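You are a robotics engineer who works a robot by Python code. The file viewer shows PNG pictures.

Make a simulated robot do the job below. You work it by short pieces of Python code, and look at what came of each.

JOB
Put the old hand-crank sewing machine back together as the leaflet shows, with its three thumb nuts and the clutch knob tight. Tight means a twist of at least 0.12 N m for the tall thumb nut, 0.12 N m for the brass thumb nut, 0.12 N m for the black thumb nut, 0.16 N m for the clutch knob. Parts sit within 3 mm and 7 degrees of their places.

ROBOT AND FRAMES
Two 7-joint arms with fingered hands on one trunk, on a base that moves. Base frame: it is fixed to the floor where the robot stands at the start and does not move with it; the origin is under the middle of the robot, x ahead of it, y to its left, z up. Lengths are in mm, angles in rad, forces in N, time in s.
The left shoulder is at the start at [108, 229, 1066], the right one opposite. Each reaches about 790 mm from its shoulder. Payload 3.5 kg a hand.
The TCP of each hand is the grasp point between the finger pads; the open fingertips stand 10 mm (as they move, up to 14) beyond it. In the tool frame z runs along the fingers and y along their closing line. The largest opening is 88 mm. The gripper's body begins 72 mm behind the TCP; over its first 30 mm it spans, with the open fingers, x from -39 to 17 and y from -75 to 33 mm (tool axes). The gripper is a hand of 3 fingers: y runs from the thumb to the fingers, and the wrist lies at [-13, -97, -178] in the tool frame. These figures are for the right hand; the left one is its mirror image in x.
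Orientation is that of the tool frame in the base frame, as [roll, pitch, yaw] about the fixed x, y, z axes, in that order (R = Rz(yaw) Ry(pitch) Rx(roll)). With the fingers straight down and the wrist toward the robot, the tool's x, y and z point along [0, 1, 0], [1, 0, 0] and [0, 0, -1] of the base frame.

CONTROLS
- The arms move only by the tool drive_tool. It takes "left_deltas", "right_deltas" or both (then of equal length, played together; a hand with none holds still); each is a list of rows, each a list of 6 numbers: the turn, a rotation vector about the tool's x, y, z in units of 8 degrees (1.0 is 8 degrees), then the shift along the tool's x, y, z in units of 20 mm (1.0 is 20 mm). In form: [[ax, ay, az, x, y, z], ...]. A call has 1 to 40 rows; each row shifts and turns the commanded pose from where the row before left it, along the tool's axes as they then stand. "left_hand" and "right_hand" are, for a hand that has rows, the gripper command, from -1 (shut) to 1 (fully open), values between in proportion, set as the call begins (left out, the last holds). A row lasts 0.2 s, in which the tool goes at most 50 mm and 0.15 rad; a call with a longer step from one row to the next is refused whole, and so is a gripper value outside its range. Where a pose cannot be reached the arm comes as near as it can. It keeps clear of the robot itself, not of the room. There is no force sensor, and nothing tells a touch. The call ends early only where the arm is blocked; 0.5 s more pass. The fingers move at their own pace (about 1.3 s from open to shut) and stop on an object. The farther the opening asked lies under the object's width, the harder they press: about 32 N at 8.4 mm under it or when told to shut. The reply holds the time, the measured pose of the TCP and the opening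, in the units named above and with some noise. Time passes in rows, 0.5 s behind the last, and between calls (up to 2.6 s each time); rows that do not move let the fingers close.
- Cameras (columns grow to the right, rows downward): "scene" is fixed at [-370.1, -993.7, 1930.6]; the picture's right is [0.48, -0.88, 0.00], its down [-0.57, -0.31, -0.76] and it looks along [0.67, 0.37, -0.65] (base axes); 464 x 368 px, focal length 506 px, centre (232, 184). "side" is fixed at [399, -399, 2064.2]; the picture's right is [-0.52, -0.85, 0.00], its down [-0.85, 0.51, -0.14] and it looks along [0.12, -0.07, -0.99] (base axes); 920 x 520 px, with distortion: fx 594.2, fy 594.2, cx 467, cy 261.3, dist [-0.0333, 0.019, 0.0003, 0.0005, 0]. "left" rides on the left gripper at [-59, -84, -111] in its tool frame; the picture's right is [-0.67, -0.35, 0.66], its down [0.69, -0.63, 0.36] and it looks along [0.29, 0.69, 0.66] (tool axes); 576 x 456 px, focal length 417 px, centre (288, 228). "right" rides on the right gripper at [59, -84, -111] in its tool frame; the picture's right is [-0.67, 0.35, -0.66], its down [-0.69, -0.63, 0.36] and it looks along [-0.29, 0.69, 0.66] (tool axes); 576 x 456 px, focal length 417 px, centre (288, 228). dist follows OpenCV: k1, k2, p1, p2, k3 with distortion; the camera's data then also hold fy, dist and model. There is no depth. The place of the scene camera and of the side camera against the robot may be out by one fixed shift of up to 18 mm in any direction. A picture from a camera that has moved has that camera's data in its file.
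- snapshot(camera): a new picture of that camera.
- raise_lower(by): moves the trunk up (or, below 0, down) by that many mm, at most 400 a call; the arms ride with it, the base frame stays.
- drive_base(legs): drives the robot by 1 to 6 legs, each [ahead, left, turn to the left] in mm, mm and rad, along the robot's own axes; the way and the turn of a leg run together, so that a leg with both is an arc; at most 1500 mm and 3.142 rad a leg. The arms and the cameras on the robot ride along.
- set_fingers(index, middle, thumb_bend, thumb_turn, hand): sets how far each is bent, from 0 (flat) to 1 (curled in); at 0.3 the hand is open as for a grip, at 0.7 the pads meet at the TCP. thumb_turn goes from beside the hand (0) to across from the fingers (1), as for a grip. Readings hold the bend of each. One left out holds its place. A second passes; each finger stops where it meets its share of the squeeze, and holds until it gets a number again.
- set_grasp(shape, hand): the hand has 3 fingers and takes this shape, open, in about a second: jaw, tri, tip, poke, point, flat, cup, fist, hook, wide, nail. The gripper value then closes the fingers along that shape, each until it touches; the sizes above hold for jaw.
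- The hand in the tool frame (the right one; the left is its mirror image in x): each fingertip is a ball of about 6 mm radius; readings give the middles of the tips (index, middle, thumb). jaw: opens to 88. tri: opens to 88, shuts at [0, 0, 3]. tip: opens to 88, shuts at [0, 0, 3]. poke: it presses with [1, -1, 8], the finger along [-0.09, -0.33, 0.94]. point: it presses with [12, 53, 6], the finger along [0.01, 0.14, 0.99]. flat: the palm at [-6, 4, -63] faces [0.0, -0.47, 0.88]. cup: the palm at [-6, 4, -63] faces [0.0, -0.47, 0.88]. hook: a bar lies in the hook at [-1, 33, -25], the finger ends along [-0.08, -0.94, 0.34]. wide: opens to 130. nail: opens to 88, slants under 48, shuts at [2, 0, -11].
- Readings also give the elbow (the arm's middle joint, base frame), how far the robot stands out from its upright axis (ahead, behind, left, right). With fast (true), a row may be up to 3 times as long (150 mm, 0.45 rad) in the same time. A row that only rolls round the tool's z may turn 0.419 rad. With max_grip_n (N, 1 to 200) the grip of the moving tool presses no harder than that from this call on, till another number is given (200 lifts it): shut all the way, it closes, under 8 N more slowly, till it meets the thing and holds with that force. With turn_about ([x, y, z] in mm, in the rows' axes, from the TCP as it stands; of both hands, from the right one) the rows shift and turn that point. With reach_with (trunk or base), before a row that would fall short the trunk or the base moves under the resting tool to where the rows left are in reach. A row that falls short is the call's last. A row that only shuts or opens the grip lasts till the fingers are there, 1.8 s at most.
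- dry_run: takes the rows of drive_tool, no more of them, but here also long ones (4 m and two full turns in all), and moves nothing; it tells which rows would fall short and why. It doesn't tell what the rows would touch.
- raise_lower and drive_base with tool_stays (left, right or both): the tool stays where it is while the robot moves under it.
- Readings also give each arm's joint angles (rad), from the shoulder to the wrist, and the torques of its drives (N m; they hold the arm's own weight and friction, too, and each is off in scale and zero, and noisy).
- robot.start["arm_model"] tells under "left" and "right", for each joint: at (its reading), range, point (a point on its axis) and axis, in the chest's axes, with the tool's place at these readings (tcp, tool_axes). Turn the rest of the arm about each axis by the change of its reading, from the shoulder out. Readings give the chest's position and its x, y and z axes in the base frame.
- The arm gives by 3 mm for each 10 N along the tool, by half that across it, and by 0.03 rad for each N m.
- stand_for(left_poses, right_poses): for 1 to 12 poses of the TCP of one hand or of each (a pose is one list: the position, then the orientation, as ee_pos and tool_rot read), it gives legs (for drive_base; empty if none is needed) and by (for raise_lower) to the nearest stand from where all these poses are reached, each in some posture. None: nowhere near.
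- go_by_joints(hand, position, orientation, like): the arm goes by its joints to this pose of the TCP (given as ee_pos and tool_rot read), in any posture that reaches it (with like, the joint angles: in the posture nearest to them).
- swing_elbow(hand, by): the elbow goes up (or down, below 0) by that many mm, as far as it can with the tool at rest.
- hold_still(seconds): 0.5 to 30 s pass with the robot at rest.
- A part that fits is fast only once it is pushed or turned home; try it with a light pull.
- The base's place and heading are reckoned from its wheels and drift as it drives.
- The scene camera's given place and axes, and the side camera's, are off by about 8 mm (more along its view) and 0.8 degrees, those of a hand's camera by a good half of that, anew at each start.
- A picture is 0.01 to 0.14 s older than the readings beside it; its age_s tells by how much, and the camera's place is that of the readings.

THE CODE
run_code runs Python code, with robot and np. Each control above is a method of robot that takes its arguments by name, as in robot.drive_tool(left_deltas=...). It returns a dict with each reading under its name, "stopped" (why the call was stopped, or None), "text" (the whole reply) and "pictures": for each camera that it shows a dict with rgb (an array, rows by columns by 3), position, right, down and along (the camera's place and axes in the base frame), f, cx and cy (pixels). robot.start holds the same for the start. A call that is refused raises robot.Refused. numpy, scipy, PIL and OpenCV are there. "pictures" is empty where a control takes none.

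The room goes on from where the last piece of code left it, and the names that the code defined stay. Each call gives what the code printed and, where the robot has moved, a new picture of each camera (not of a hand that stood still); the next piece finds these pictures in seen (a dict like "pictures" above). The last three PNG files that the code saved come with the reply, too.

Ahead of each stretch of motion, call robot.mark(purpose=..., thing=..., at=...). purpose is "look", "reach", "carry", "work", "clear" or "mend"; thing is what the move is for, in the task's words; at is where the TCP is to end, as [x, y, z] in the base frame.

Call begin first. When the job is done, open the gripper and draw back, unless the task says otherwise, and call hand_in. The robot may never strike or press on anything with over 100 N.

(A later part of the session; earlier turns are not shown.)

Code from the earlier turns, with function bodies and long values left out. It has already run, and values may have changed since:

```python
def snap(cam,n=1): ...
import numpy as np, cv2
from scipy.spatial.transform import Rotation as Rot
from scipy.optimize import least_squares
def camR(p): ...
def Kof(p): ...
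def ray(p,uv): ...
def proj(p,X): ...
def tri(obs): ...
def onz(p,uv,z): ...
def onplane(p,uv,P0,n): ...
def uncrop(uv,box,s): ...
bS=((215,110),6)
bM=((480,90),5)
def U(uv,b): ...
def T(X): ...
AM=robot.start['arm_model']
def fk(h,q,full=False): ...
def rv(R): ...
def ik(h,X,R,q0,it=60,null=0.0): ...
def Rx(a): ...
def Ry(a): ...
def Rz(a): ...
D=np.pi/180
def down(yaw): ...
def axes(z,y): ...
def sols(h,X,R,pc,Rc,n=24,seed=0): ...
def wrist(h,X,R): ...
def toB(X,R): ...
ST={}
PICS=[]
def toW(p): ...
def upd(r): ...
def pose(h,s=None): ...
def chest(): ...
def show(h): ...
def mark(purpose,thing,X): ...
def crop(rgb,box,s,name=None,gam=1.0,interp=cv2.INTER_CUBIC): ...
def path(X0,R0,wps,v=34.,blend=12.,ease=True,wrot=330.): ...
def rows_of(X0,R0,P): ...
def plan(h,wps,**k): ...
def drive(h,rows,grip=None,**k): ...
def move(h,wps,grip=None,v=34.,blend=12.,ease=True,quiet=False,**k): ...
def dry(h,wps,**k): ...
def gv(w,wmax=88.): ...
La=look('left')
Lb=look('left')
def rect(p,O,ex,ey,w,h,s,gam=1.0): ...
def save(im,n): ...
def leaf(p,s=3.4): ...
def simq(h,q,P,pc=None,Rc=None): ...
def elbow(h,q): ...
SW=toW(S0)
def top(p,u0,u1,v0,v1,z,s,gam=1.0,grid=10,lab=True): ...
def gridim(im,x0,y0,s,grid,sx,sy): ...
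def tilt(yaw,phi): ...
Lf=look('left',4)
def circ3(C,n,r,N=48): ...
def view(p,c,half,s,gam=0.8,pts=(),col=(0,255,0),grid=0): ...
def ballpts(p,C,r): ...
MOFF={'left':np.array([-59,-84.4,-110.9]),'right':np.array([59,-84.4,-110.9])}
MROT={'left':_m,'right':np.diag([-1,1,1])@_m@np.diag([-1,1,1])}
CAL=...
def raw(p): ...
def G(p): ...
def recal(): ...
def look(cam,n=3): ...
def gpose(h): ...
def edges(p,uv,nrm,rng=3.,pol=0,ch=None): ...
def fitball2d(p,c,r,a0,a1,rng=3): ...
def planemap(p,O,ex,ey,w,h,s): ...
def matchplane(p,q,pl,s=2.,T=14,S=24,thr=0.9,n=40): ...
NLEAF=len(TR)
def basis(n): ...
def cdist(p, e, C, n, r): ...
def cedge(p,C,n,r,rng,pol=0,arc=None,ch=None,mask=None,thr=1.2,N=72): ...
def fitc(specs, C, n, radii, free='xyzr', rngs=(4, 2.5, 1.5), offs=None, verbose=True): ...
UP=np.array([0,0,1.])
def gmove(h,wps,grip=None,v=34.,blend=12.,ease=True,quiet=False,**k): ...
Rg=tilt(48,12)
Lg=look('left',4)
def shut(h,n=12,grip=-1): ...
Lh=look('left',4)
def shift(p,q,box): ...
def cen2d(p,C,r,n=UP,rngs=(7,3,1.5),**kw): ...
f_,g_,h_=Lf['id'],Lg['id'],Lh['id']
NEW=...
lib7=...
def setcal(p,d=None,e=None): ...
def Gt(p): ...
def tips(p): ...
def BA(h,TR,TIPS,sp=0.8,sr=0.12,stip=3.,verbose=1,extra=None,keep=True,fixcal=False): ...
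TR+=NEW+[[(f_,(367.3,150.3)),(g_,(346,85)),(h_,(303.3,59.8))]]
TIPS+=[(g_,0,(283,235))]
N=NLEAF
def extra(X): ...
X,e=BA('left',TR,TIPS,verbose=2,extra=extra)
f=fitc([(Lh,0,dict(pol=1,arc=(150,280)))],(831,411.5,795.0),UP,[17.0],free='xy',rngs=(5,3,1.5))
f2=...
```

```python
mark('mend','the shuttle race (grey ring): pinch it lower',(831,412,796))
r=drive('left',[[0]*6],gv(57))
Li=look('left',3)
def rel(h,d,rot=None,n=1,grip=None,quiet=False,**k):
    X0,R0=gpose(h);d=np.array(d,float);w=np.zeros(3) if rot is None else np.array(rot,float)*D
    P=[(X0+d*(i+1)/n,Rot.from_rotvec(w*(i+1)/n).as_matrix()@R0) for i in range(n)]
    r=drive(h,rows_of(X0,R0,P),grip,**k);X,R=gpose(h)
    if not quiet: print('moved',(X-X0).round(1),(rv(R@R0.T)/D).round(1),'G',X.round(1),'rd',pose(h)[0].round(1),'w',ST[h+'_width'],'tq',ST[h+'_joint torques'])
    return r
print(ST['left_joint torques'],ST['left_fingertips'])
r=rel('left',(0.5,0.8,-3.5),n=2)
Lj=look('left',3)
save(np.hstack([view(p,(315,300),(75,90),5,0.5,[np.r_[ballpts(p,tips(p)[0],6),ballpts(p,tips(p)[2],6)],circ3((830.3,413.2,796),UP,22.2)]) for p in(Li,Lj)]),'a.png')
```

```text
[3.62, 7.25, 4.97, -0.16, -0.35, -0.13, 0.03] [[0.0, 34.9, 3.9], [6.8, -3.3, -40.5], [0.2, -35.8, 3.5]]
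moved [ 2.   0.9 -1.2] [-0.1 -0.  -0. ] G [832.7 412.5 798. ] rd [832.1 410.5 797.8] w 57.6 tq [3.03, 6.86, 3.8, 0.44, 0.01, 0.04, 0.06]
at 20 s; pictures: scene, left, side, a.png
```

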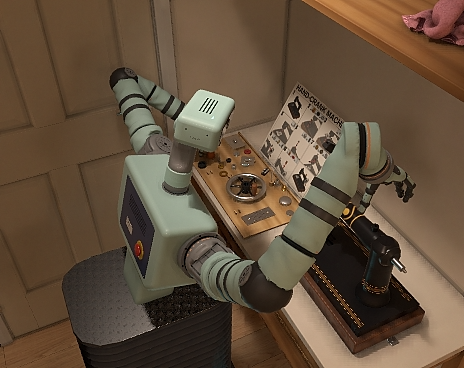

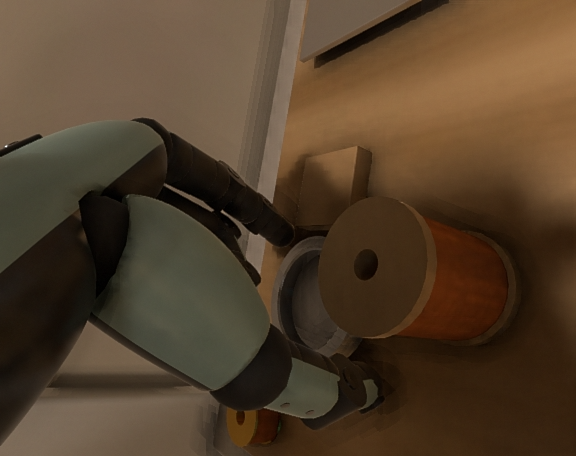

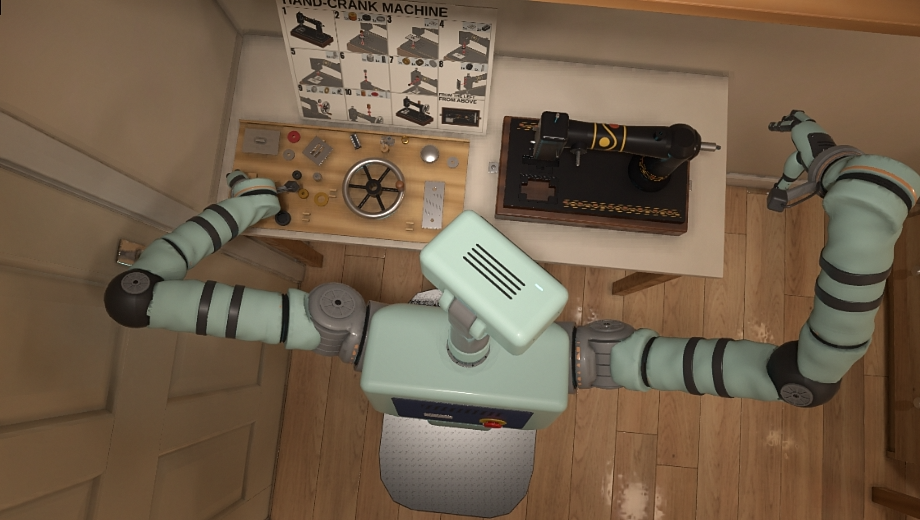

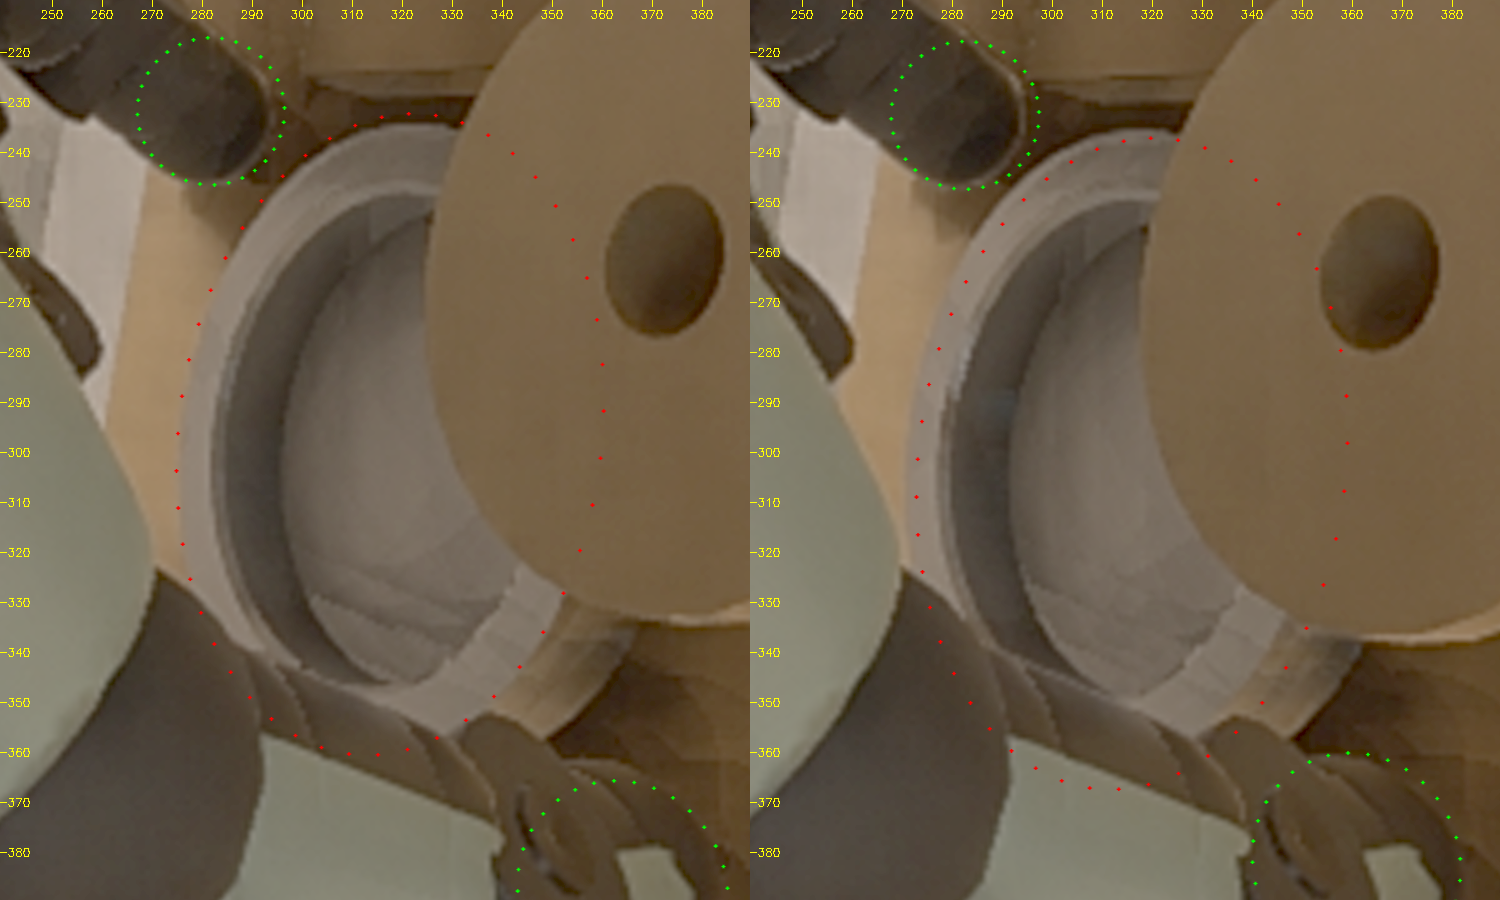

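```python
r=shut('left',14)
Lk=look('left',2)
mark('carry','the shuttle race (grey ring)',(833,410,870))
r=gmove('left',[(gpose('left')[0]+[0,0,65],None)],v=18)
Ll=look('left',4);print(ST['left_fingertips'])
save(np.hstack([view(p,(315,300),(75,90),5,0.5,[np.r_[ballpts(p,tips(p)[0],6),ballpts(p,tips(p)[2],6)]]) for p in(Lk,Ll)]),'a.png')
```

```text
width 36.9 [[0.4, 24.7, 3.3], [6.5, -3.7, -45.6], [0.2, -25.1, 1.6]]
left t 22.1 X [831.3 412.5 861.2] err [-1.3  0.2 -2. ]  w 37.2 elb [ 538.  415. 1158.] q [ 1.43  2.21 -1.47  2.35  1.43 -1.47  1.94]
[[0.4, 24.7, 3.3], [6.8, -2.4, -48.7], [0.0, -25.3, 3.0]]
at 22 s; pictures: scene, left, side, a.png
```

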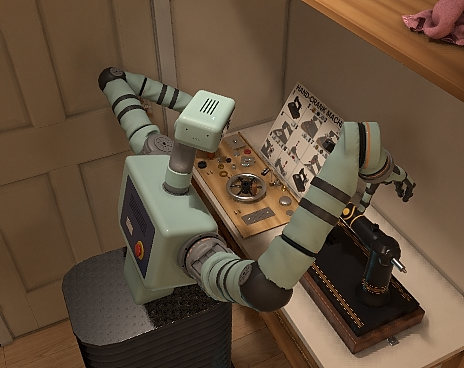

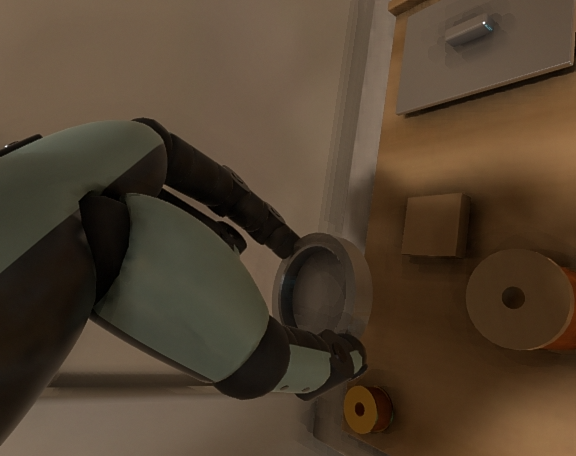

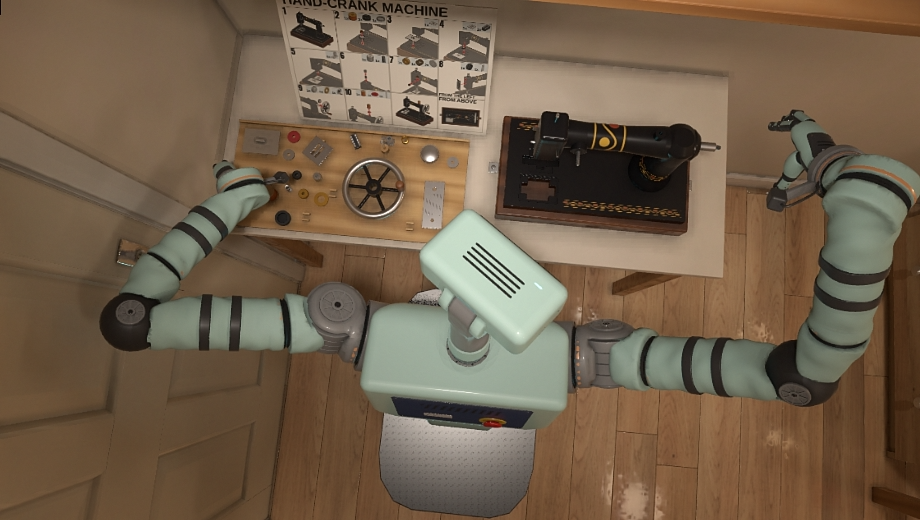

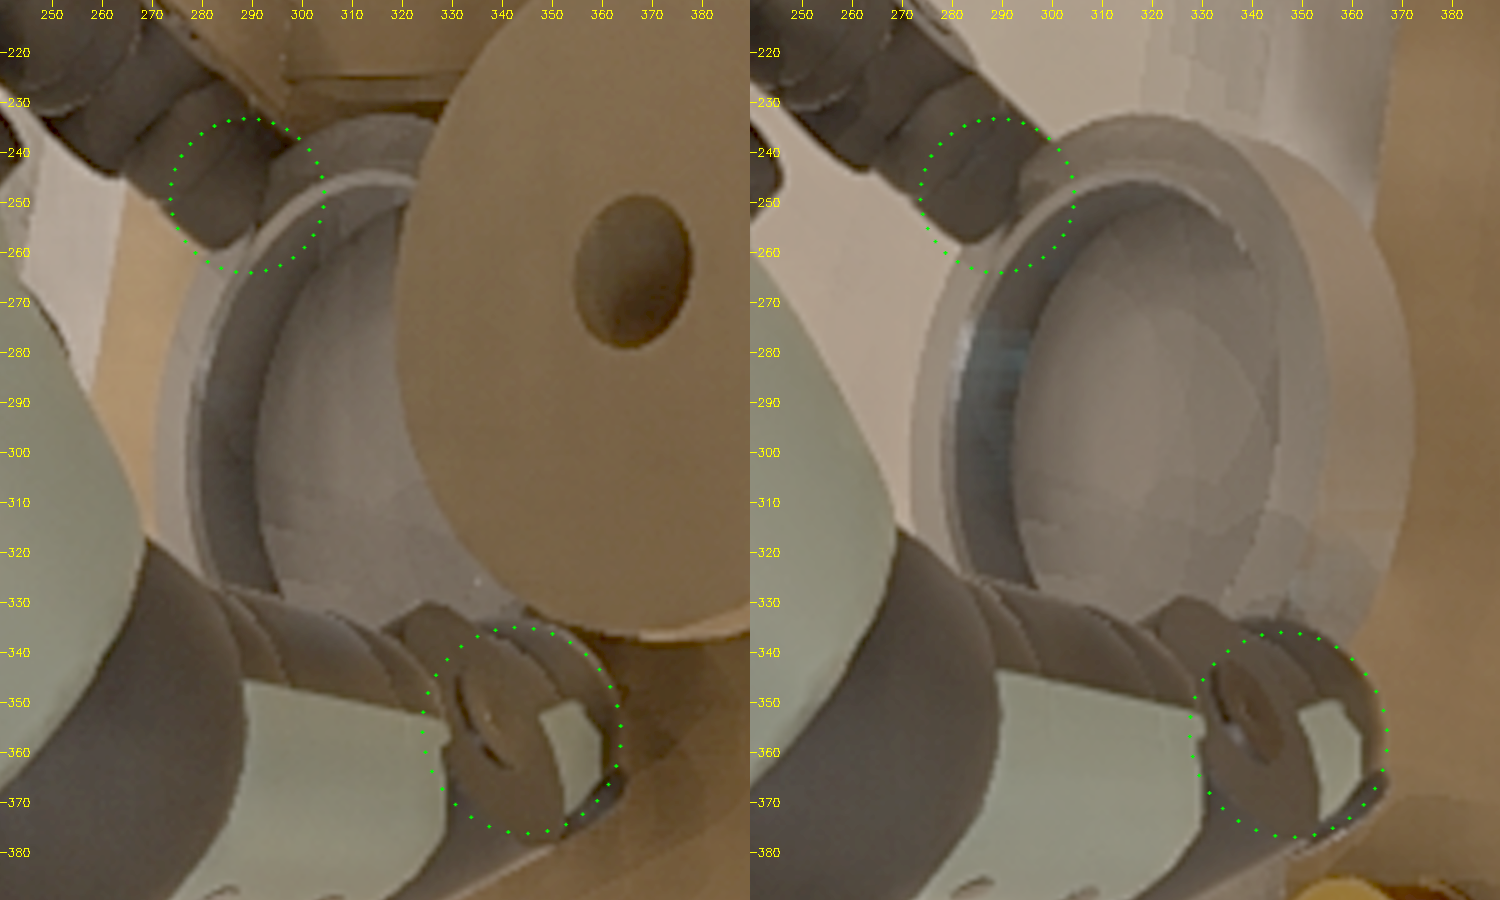

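```python
lib8=r'''
def inhand(p):
    X,R=Gt(p);q={k:p[k] for k in('rgb','f','cx','cy','cam','st','id')}
    q['position']=R.T@(p['position']-X);q['right'],q['down'],q['along']=camR(p)@R;return q
def sim(h,wps,every=3,q0=None,start=None,**k):
    X0,R0=start or pose(h);P=path(X0,R0,wps,**k);q=np.array(ST[h+'_joint angles'] if q0 is None else q0);o=simq(h,q,P)
    Q=np.array([a for a,e in o]);lo,hi=np.array(AM[h]['range']).T
    for i in list(range(0,len(P)-1,every))+[len(P)-1]:
        print('  ',P[i][0].round(),Q[i],'e%.1f'%o[i][1],'elb',elbow(h,Q[i]).round())
    print('rows',len(P),'max dq',np.abs(np.diff(np.r_[[q],Q],axis=0)).max().round(2),'margin',np.minimum(Q-lo,hi-Q).min(0),'maxerr',round(max(e for a,e in o),1))
    return Q[-1]
'''
open('lib8.py','w').write(lib8); exec(lib8)
import inspect
open('lib_misc.txt','w').write('see session')
q=inhand(Ll);nT=Rg.T@UP
f=fitc([(q,0,dict(pol=-1,arc=[(160,200),(265,290)])),(q,1,dict(pol=1,arc=(160,280))),(q,2,dict(pol=0,arc=(-50,10))),(q,3,dict(pol=0,arc=(-50,15)))],(0.3,0,0.3),nT,[22.3,17,21.6,22.3],offs=[0,0,0.3,-8.5],free='xyzo',rngs=(4,2.5,1.5))
save(view(q,(320,290),(65,70),6,0.5,f['rings']),'a.png')
print(onz(Lb,(416.5,168),831),onz(La,(461,300),831))
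sim('left',[((830,380,930),tilt(35,12)),((850,-100,950),tilt(-90,12)),((875,-220,900),tilt(-90,12))])
```

```text
C [ 0.47 -0.12 -0.25] n  r [22.3 17.  21.6 22.3] o [ 0.   -1.19 -0.24 -7.31] N [11, 23, 9, 10] med 0.13
[1043.91 -136.02  831.  ] [1049.77 -136.86  831.  ]
   [832. 408. 870.] [ 1.44  2.21 -1.45  2.36  1.45 -1.48  1.91] e0.2 elb [ 535.  417. 1156.]
   [831. 364. 931.] [ 1.56  2.32 -1.3   2.46  1.65 -1.48  1.61] e0.0 elb [ 502.  408. 1161.]
   [833. 298. 933.] [ 0.77  2.54 -0.62  2.48  1.69 -0.86  1.33] e13.9 elb [ 525.  339. 1260.]
   [836. 232. 936.] [ 0.63  2.54 -0.37  2.48  1.84 -0.74  1.05] e26.9 elb [ 546.  330. 1269.]
   [839. 165. 939.] [ 0.47  2.54 -0.09  2.48  1.94 -0.63  0.84] e29.3 elb [ 573.  320. 1276.]
   [842.  99. 942.] [ 0.27  2.54  0.22  2.48  1.93 -0.53  0.71] e21.0 elb [ 604.  310. 1278.]
   [844.  33. 944.] [-0.14  2.4   0.74  2.48  1.73 -0.66  0.78] e0.2 elb [ 657.  334. 1240.]
   [847. -34. 947.] [-0.43  2.54  1.04  2.33  1.89 -0.57  0.43] e0.1 elb [ 704.  300. 1237.]
   [ 851. -101.  949.] [-0.83  2.54  1.45  2.18  1.94 -0.69  0.16] e53.4 elb [ 744.  308. 1186.]
   [ 869. -190.  913.] [-0.86  2.54  1.45  2.11  1.63 -0.58  0.36] e168.9 elb [ 746.  309. 1182.]
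   [ 875. -220.  900.] [-0.86  2.54  1.45  2.1   1.55 -0.55  0.4 ] e205.5 elb [ 746.  309. 1182.]
rows 30 max dq 0.67 margin [0.29 0.03 1.11 0.03 0.91 1.37 1.09] maxerr 205.5
at 22 s; pictures: a.png
```

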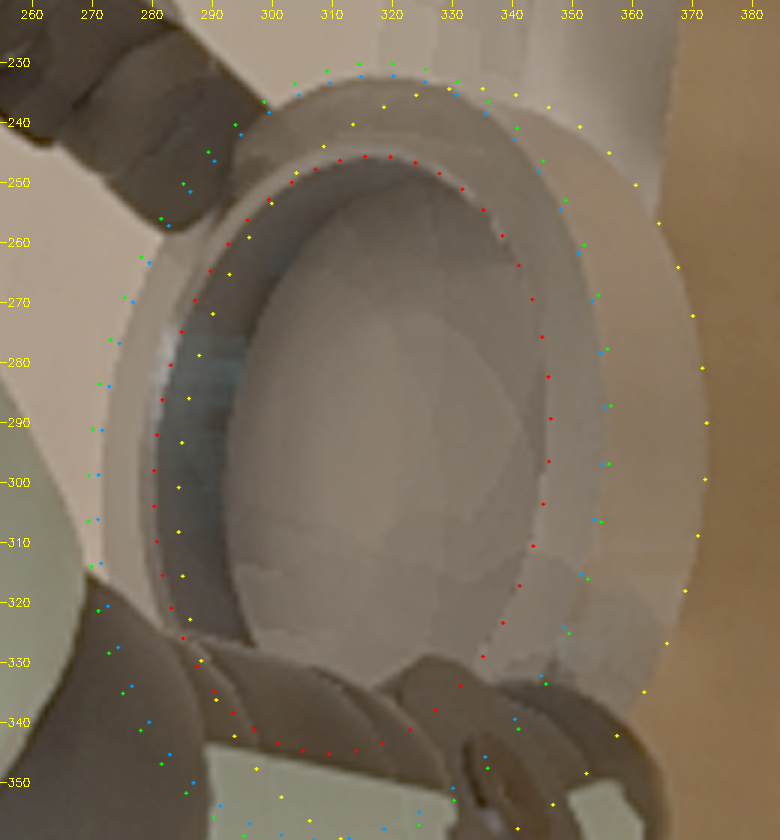

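```python
f=fitc([(q,0,dict(pol=-1,arc=[(160,200),(265,290)])),(q,0,dict(pol=0,arc=(-50,10))),(q,1,dict(pol=1,arc=(160,280))),(q,2,dict(pol=0,arc=(-50,15)))],(0.45,-0.1,0),nT,[21.5,16.8,21.5],offs=[0,-1,-7.5],free='xyzon',rngs=(2,1.5,1.5))
raceH=f; print(nT)
W1=[((900,370,920),tilt(25,12)),((970,200,930),tilt(-30,12)),((950,20,935),tilt(-75,12)),((875,-130,930),tilt(-90,12))]
sim('left',W1+[((875,-220,900),tilt(-90,12)),((875,-220,850),tilt(-90,12))],blend=50)
r=dry('left',W1+[((875,-220,900),tilt(-90,12)),((875,-220,850),tilt(-90,12))],blend=50)
```

```text
C [-1.18 -3.41 -4.39] n [0.223, -0.006, -0.975] r [21.5 16.8 21.5] o [ 0.   -1.61 -7.46] N [8, 9, 23, 10] med 0.13
[ 0.21  0.   -0.98]
   [838. 409. 866.] [ 1.44  2.19 -1.45  2.34  1.44 -1.48  1.92] e0.1 elb [ 542.  418. 1154.]
   [882. 380. 904.] [ 1.53  2.13 -1.36  2.29  1.53 -1.43  1.62] e0.0 elb [ 556.  422. 1149.]
   [914. 335. 922.] [ 1.58  2.06 -1.31  2.28  1.57 -1.34  1.35] e0.0 elb [ 577.  424. 1143.]
   [936. 282. 925.] [ 1.62  1.97 -1.29  2.28  1.58 -1.23  1.12] e0.0 elb [ 603.  424. 1138.]
   [958. 229. 928.] [ 1.64  1.85 -1.27  2.24  1.64 -1.13  0.85] e0.0 elb [ 637.  421. 1131.]
   [966. 169. 931.] [ 1.67  1.73 -1.25  2.21  1.73 -1.07  0.59] e0.0 elb [ 673.  413. 1124.]
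   [959. 100. 933.] [ 1.7   1.58 -1.23  2.2   1.82 -1.04  0.39] e0.0 elb [ 713.  397. 1117.]
   [949.  30. 934.] [ 1.73  1.4  -1.2   2.16  1.92 -1.05  0.2 ] e0.0 elb [ 760.  368. 1108.]
   [913. -53. 933.] [ 1.8   1.17 -1.22  2.18  1.87 -1.07  0.29] e0.0 elb [ 809.  319. 1105.]
   [ 879. -143.  924.] [ 1.88  0.88 -1.27  2.12  1.75 -1.08  0.44] e0.0 elb [ 853.  241. 1103.]
   [ 875. -218.  881.] [ 1.87  0.61 -1.34  1.95  1.57 -1.06  0.53] e0.0 elb [ 874.  165. 1076.]
   [ 875. -220.  850.] [ 1.81  0.58 -1.37  1.94  1.48 -1.04  0.54] e0.2 elb [ 875.  162. 1054.]
rows 33 max dq 0.11 margin [1.07 0.38 1.11 0.17 0.94 1.39 1.08] maxerr 0.2
33 every row is in reach
left fingertips at the last pose, as now bent (base frame): [[565.0, -713.0, 850.0], [578.0, -689.0, 902.0], [594.0, -672.0, 850.0]]
at 22 s; pictures: scene, side
```

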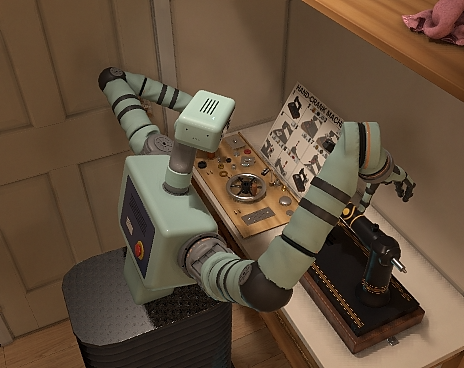

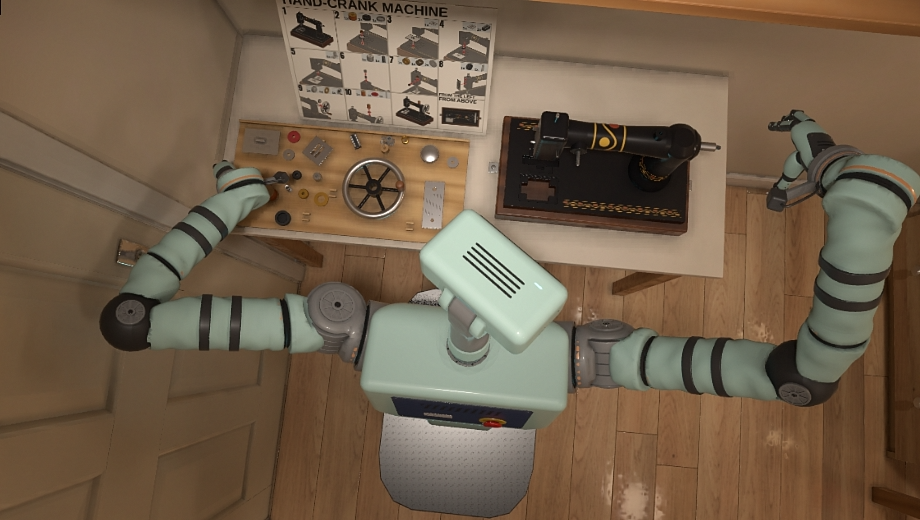

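```python
mark('carry','the shuttle race (grey ring) to the well in the bed',(875,-130,930))
r=gmove('left',W1,blend=50)
Lm=look('left',4)
save(view(Lm,(288,228),(288,228),2.6,0.55),'a.png')
```

```text
left t 28.3 X [ 878.3 -131.5  931.9] err [ 3.3 -1.5  1.9] [-0.2 -0.3  0.3] w 37.5 elb [ 847.  254. 1115.] q [ 1.92  0.95 -1.27  2.17  1.79 -1.06  0.41]
at 28 s; pictures: scene, left, side, a.png
```

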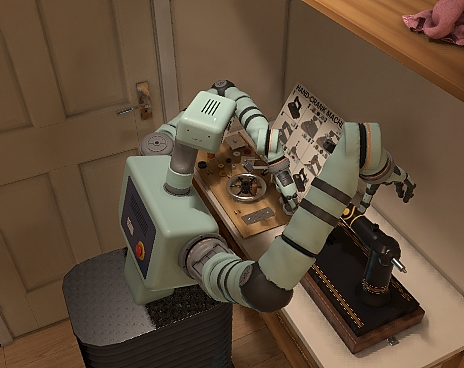

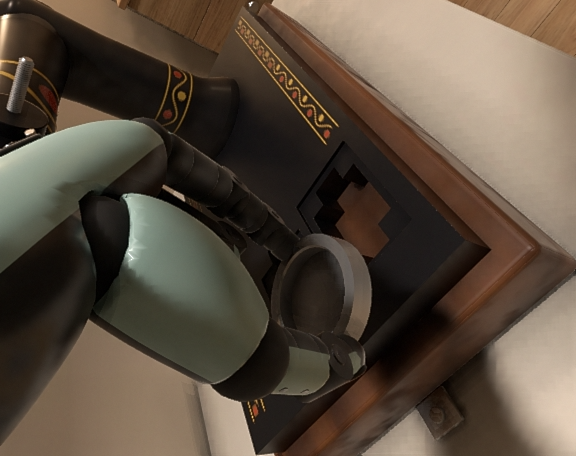

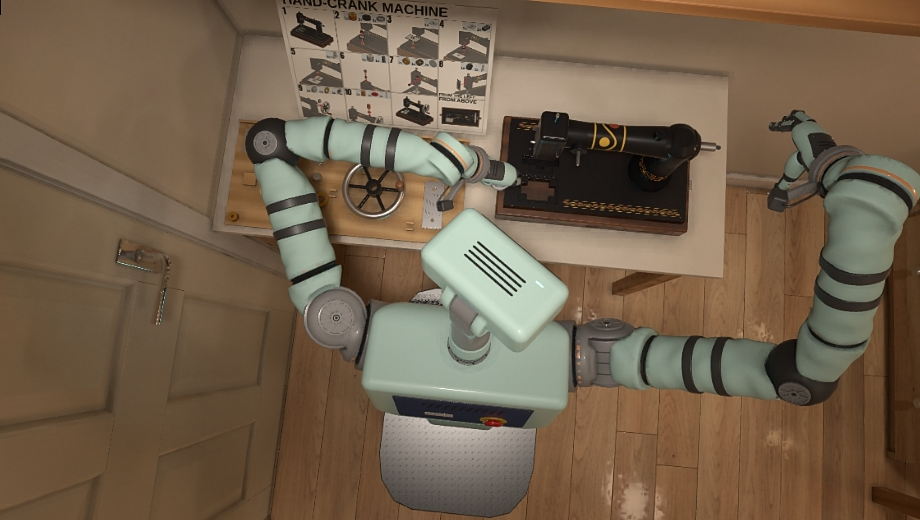

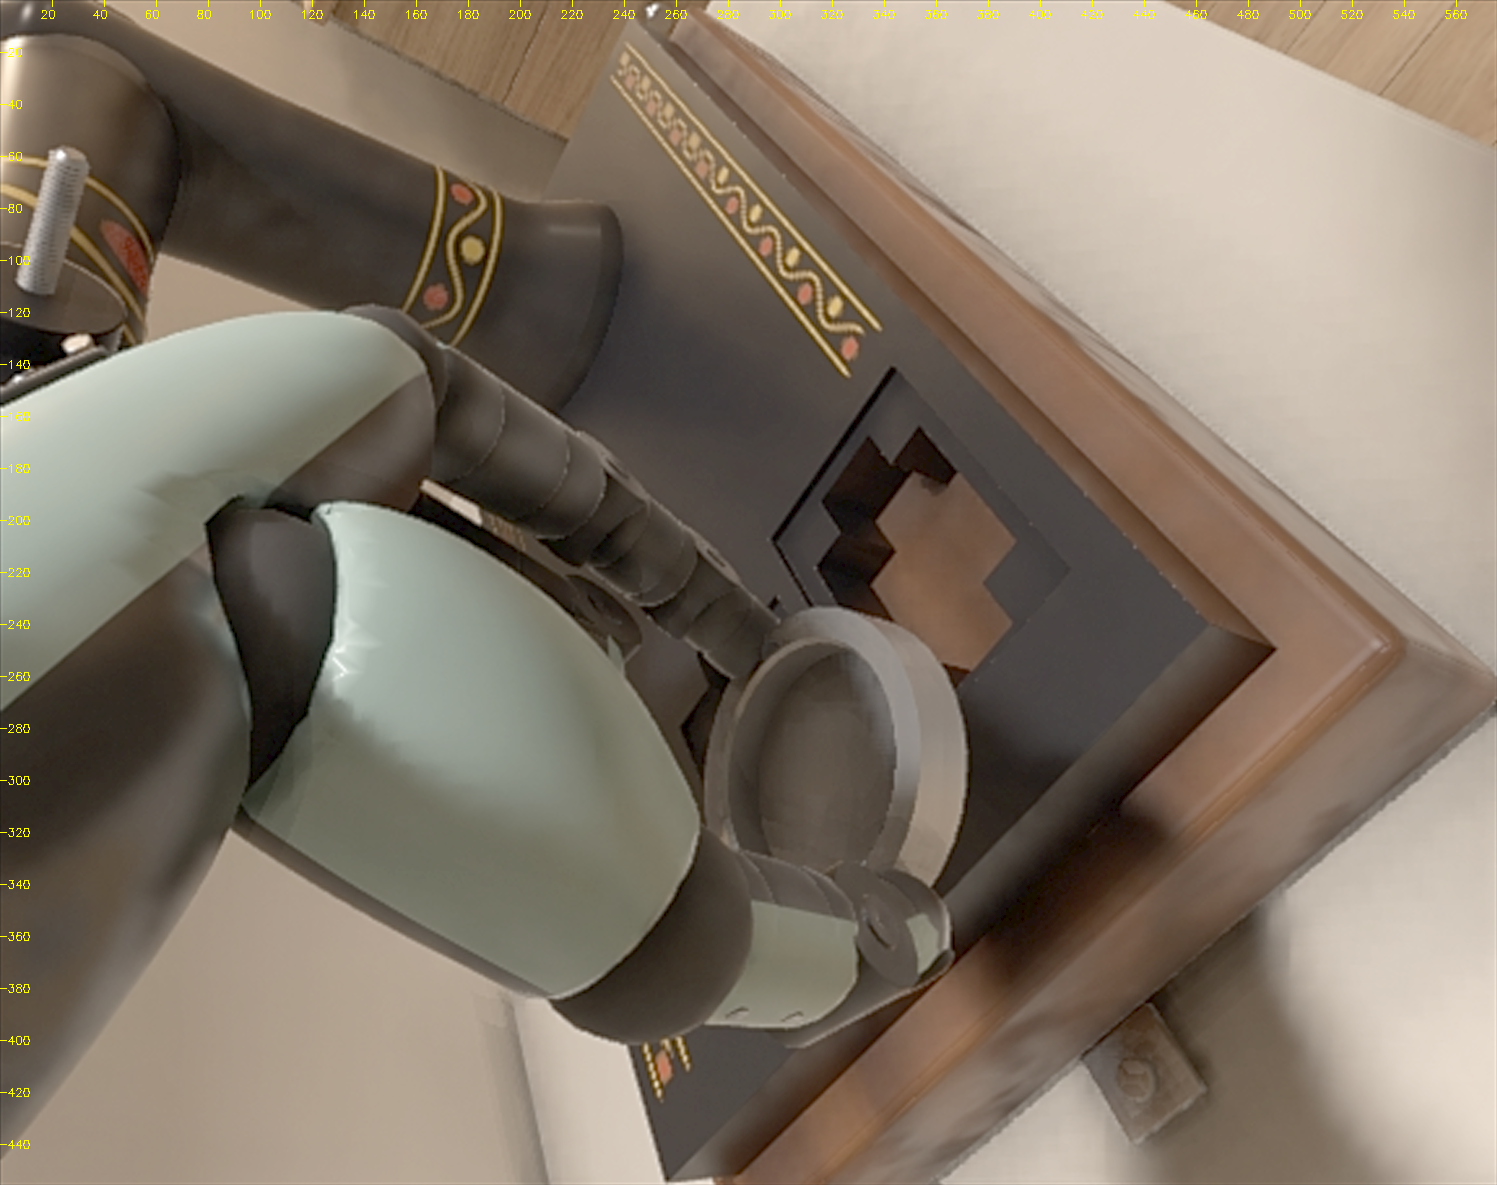

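```python
save(np.vstack([np.hstack([view(Lb,(450,140),(50,45),7,0.5),view(Lm,(270,420),(50,45),7,0.5)]),np.hstack([view(La,(490,290),(50,45),7,0.5),view(Lm,(440,411),(50,45),7,0.5)])]),'a.png')
save(view(Lm,(352,205),(65,72),8,0.45),'b.png')
```

```text
at 28 s; pictures: a.png, b.png
```

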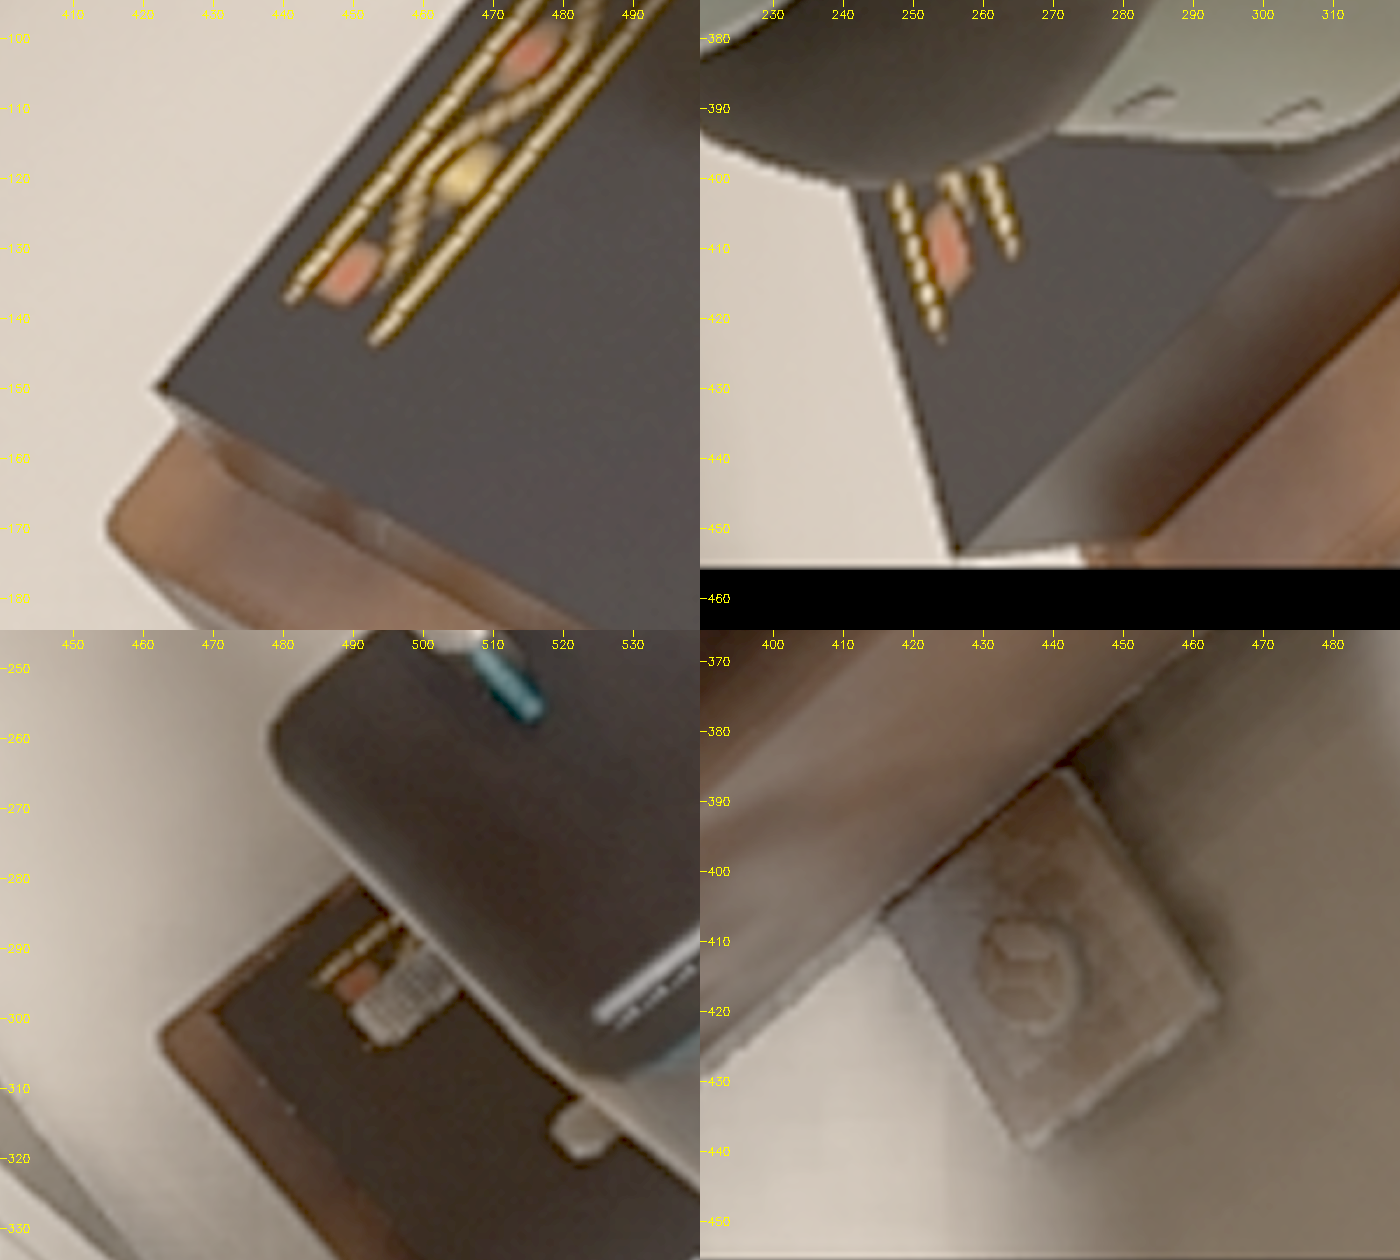

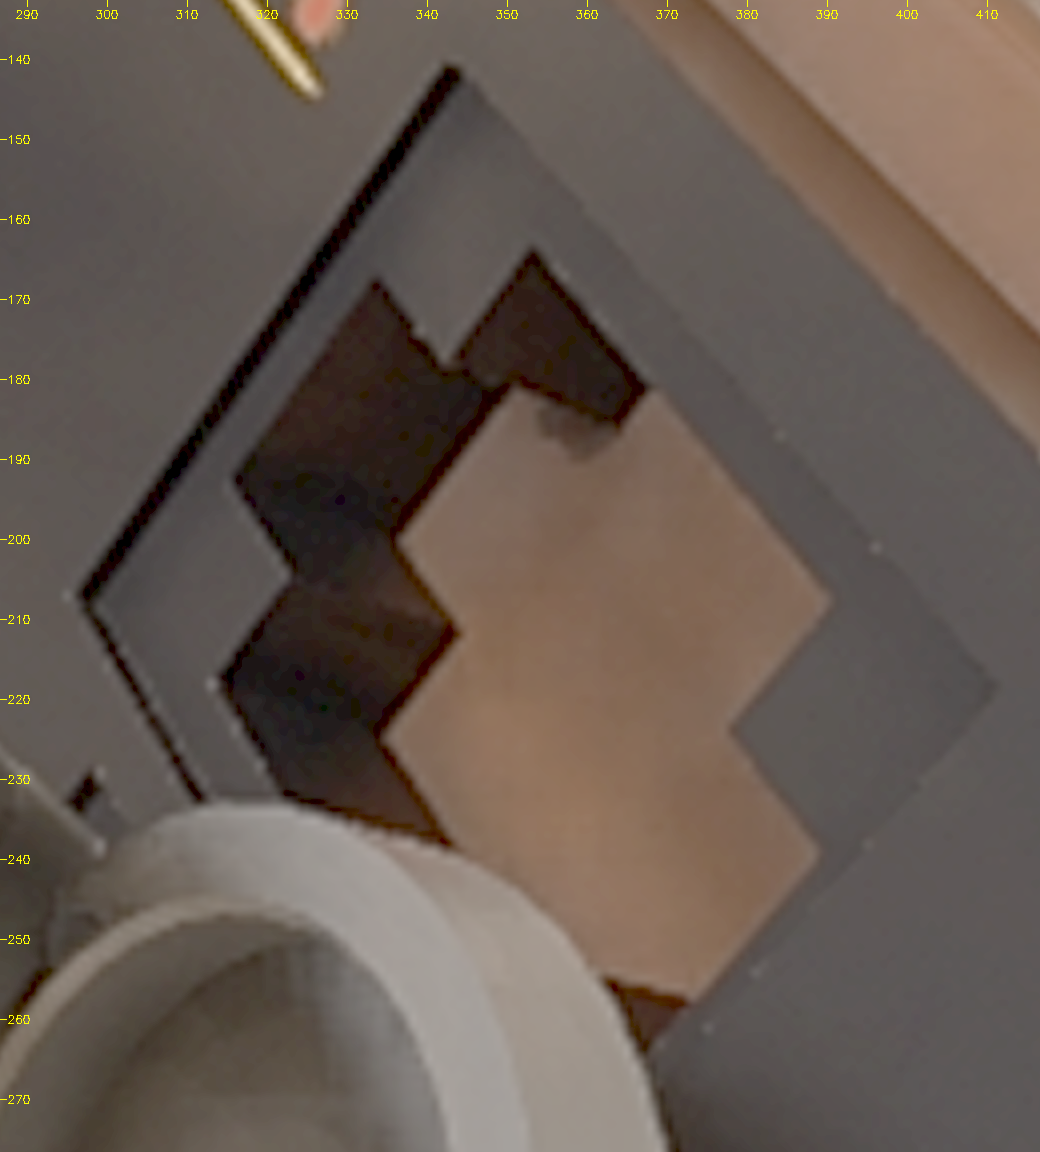

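```python
m_=Lm['id']
TR[N+4].append((m_,(436,414.7)));TR[N+5].append((m_,(436.7,439)))
NM=len(TR)
TR+=[[(2,(421.7,149.8)),(m_,(256,454)),(0,(469.8,299.3))],[(2,(449.2,133.6)),(m_,(254.8,410))],[(2,(452.7,143.8)),(m_,(264.3,411.2))],[(2,(440.6,137.6)),(m_,(253.8,423))],[(2,(515,274)),(m_,(463,418.6))]]
def extra(X):
    b=X[[N+8,N+9,N+10,N+12],2];c=X[NM:NM+4,2]
    return np.r_[(b-b.mean())/0.2,(X[N,2]-X[N+13,2])/0.3,(X[N+2,2]-X[N+3,2])/0.7,(X[N+11,2]+2-X[N+2,2])/0.8,(c-c.mean())/0.3,(X[N+11,2]-788.3)/0.8]
X,e=BA('left',TR,TIPS,verbose=2,extra=extra); print(X[N:N+6],X[NM:])
zb=X[NM:NM+4,2].mean()
for nm,uv,dz in[('recFR',(342.7,140.5),0),('recBR',(296,207),0),('recFL',(411.2,218.4),0),('wFR',(353.2,163.3),-2),('wFL',(390.6,207.7),-2),('wBR',(314,217.4),-2),('nRF',(333.6,167.5),-2),('nRB',(315.7,192.5),-2),('nLF',(389,239.4),-2),('inLF',(377.7,224.1),-2),('bedFL',(465.5,240),0),('bedFR',(243,3),0)]:
    print(nm,onz(Lm,uv,zb+dz))
A=onz(Lm,(314,217.4),zb-2); print('floor',[ (z,proj(Lm,np.r_[A[:2],z]).round(1)) for z in (zb-14,zb-16,zb-18)],'obs',(334.3,224.5))
print('stud end',onplane(Lm,(25,58),(880,0,0),(1,0,0)))
```

```text
cal [-2.89  4.58  4.11  0.31  0.07 -0.04] sd [0.63 0.62 0.9  0.13 0.13 0.11] rms px 0.2 pose corr rms [0.52 0.55 0.48 0.06 0.09 0.11]
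tip res [[0.4, 1.5], [-0.3, -1.8], [-1.0, 0.8], [1.0, 2.1], [0.5, 1.2]]
{0: [0.28, -0.08, -0.13, 0.01, -0.02, 0.04], 2: [0.02, -0.1, 0.62, -0.12, -0.06, -0.01], 3: [-0.95, 0.06, -0.32, 0.06, 0.11, -0.03], 4: [0.01, -0.74, 0.51, -0.08, 0.0, 0.12], 6: [0.24, 0.97, 0.61, -0.01, 0.17, 0.15], 9: [-0.0, 0.49, -0.48, 0.08, -0.03, -0.11], 10: [-0.64, -0.75, -0.71, 0.06, -0.12, -0.21], 16: [0.83, -0.32, 0.06, -0.02, -0.05, 0.04]}
[[ 930.96  359.52  797.41]
 [ 956.01  389.73  806.31]
 [ 935.4   335.89  791.15]
 [ 948.47  -29.62  791.27]
 [ 947.13 -120.12  785.11]
 [ 959.2  -111.    780.18]] [[1036.11 -148.64  854.38]
 [1023.85 -171.4   854.51]
 [1013.8  -164.74  855.22]
 [1028.4  -165.1   854.76]
 [ 937.34 -111.45  777.91]]
recFR [ 856.78 -256.28  854.72]
recBR [ 913.09 -257.04  854.72]
recFL [ 856.85 -176.    854.72]
wFR [ 861.95 -237.74  852.72]
wFL [ 862.12 -192.48  852.72]
wBR [ 906.34 -237.82  852.72]
nRF [ 873.8  -250.69  852.72]
nRB [ 894.92 -250.99  852.72]
nLF [ 874.09 -179.59  852.72]
inLF [ 873.81 -192.21  852.72]
bedFL [ 844.85 -145.96  854.72]
bedFR [ 839.18 -525.89  854.72]
floor [(np.float64(840.7185719221444), array([327.2, 221.4])), (np.float64(838.7185719221444), array([329.4, 222.1])), (np.float64(836.7185719221444), array([331.5, 222.7]))] obs (334.3, 224.5)
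stud end [ 880.   -248.43 1025.47]
at 28 s; pictures: none, as the robot has not moved
```

```python
S2=look('side',3)
# align the side camera to the hand-camera frame with a few known points
kn=[((831.8,414,796),U((197,517),bS)),((935.4,335.9,791),U((443,267),bS)),((948.5,-29.6,791),U((1427,313),bS)),((947.1,-120.1,785),U((66,386),bM)),((844.85,-146,854.7),U((120,578),bM)),((839.2,-525.9,854.7),U((1020,658),bM)),((783.3,437.1,801),U((103,637),bS))]
def fixcam(p0,kn,sp=15.,sr=1.):
    c,Rc=np.array(p0['position']),camR(p0)
    def mk(x):
        q=dict(p0);q['position']=c+x[:3];q['right'],q['down'],q['along']=Rot.from_rotvec(x[3:]*D).as_matrix()@Rc;return q
    f=least_squares(lambda x:np.r_[np.concatenate([proj(mk(x),X)-uv for X,uv in kn])/0.4,x[:3]/sp,x[3:]/sr],np.zeros(6));print(f.x,(f.fun[:-6]*0.4).round(1));return mk(f.x)
SF=fixcam(SW,kn)
def sidepic(n=3):
    p=look('side',n);q=dict(SF);q['rgb']=p['rgb'];return q
S2=sidepic()
X,R=G(Lm);box=np.array([[x,y,z] for x in(-17,39) for y in np.linspace(-75,33,12) for z in(-72,-102)])
save(view(S2,(500,165),(90,60),7,0.6,[X+box@R.T,tips(Lm),[[u,v,z] for u in(915,) for v in np.arange(-240,-190,4) for z in(958,1060)]]),'a.png')
```

```text
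[-15.96  10.28   1.64  -0.01  -0.71   0.17] [-0.7  0.2  0.1  0.1  0.1 -0.1  0.  -0.4 -0.2 -0.9 -0.   0.8  0.6  0.4]
at 28 s; pictures: a.png
```

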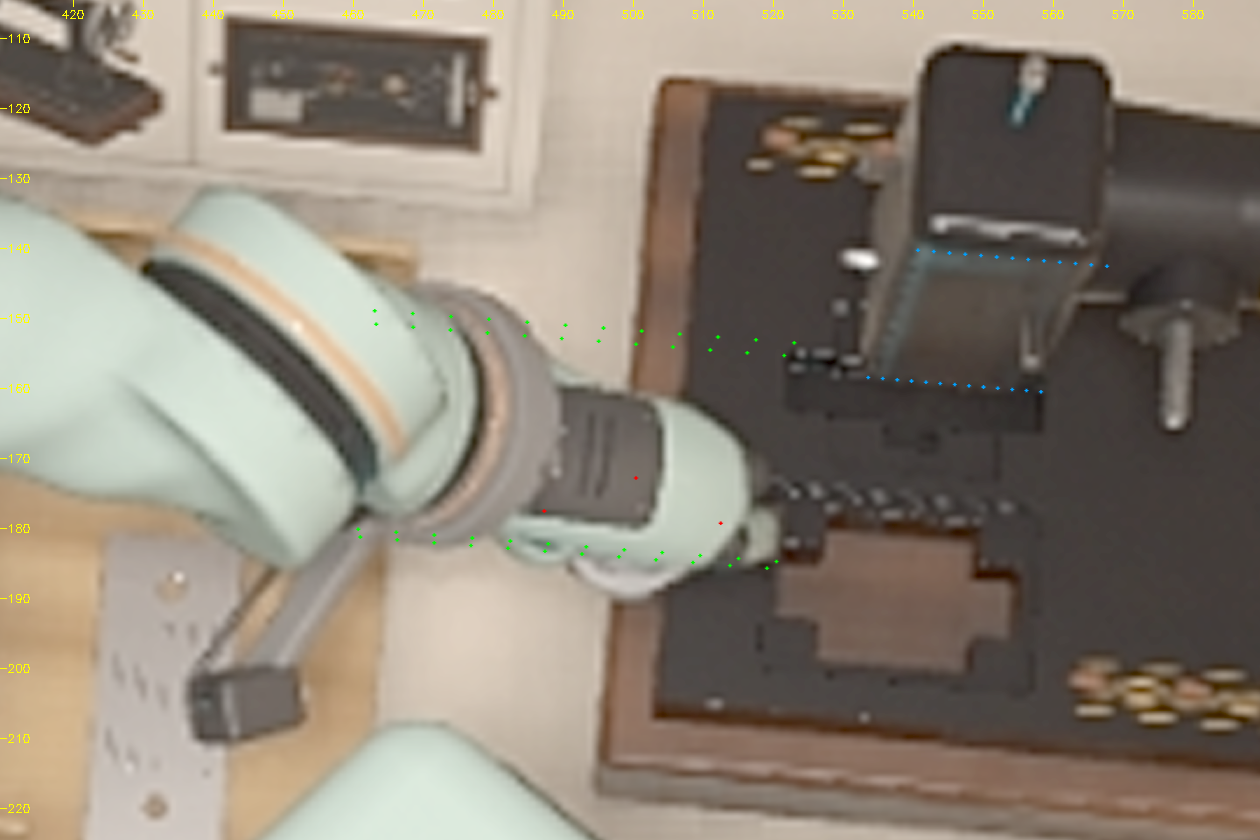

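```python
Rw=tilt(-90.85,12)
mark('carry','the shuttle race (grey ring) to the well in the bed',(883,-215,886))
r=gmove('left',[((878,-190,905),Rw),((883,-214,886),Rw)],v=22)
Ln=look('left',4)
def wellpts(c,zl,yaw=-0.85,a=22.4,b=22.6,nw=10.5,nl=35.7):
    P=np.array([(-a,b),(-nw,b),(-nw,nl),(nw,nl),(nw,b),(a,b),(a,-b),(nw,-b),(nw,-nl),(-nw,-nl),(-nw,-b),(-a,-b)])
    return np.c_[P,np.zeros(12)]@Rz(yaw*D).T+[c[0],c[1],zl]
def dense(P,step=2.,closed=True):
    P=np.array(P,float);Q=np.r_[P,P[:1]] if closed else P
    return np.concatenate([np.linspace(a,b,max(2,int(np.linalg.norm(b-a)/step)),endpoint=False) for a,b in zip(Q[:-1],Q[1:])])
save(view(Ln,(365,290),(100,110),5.5,0.45,[dense(wellpts((884.2,-215.1),852.7))]),'a.png')
```

```text
left t 30.8 X [ 880.5 -213.6  887.2] err [-2.5  0.4  1.2] [ 0.2  0.1 -0.4] w 36.4 elb [ 875.  168. 1083.] q [ 1.9   0.64 -1.34  1.96  1.63 -1.04  0.48]
at 31 s; pictures: scene, left, side, a.png
```

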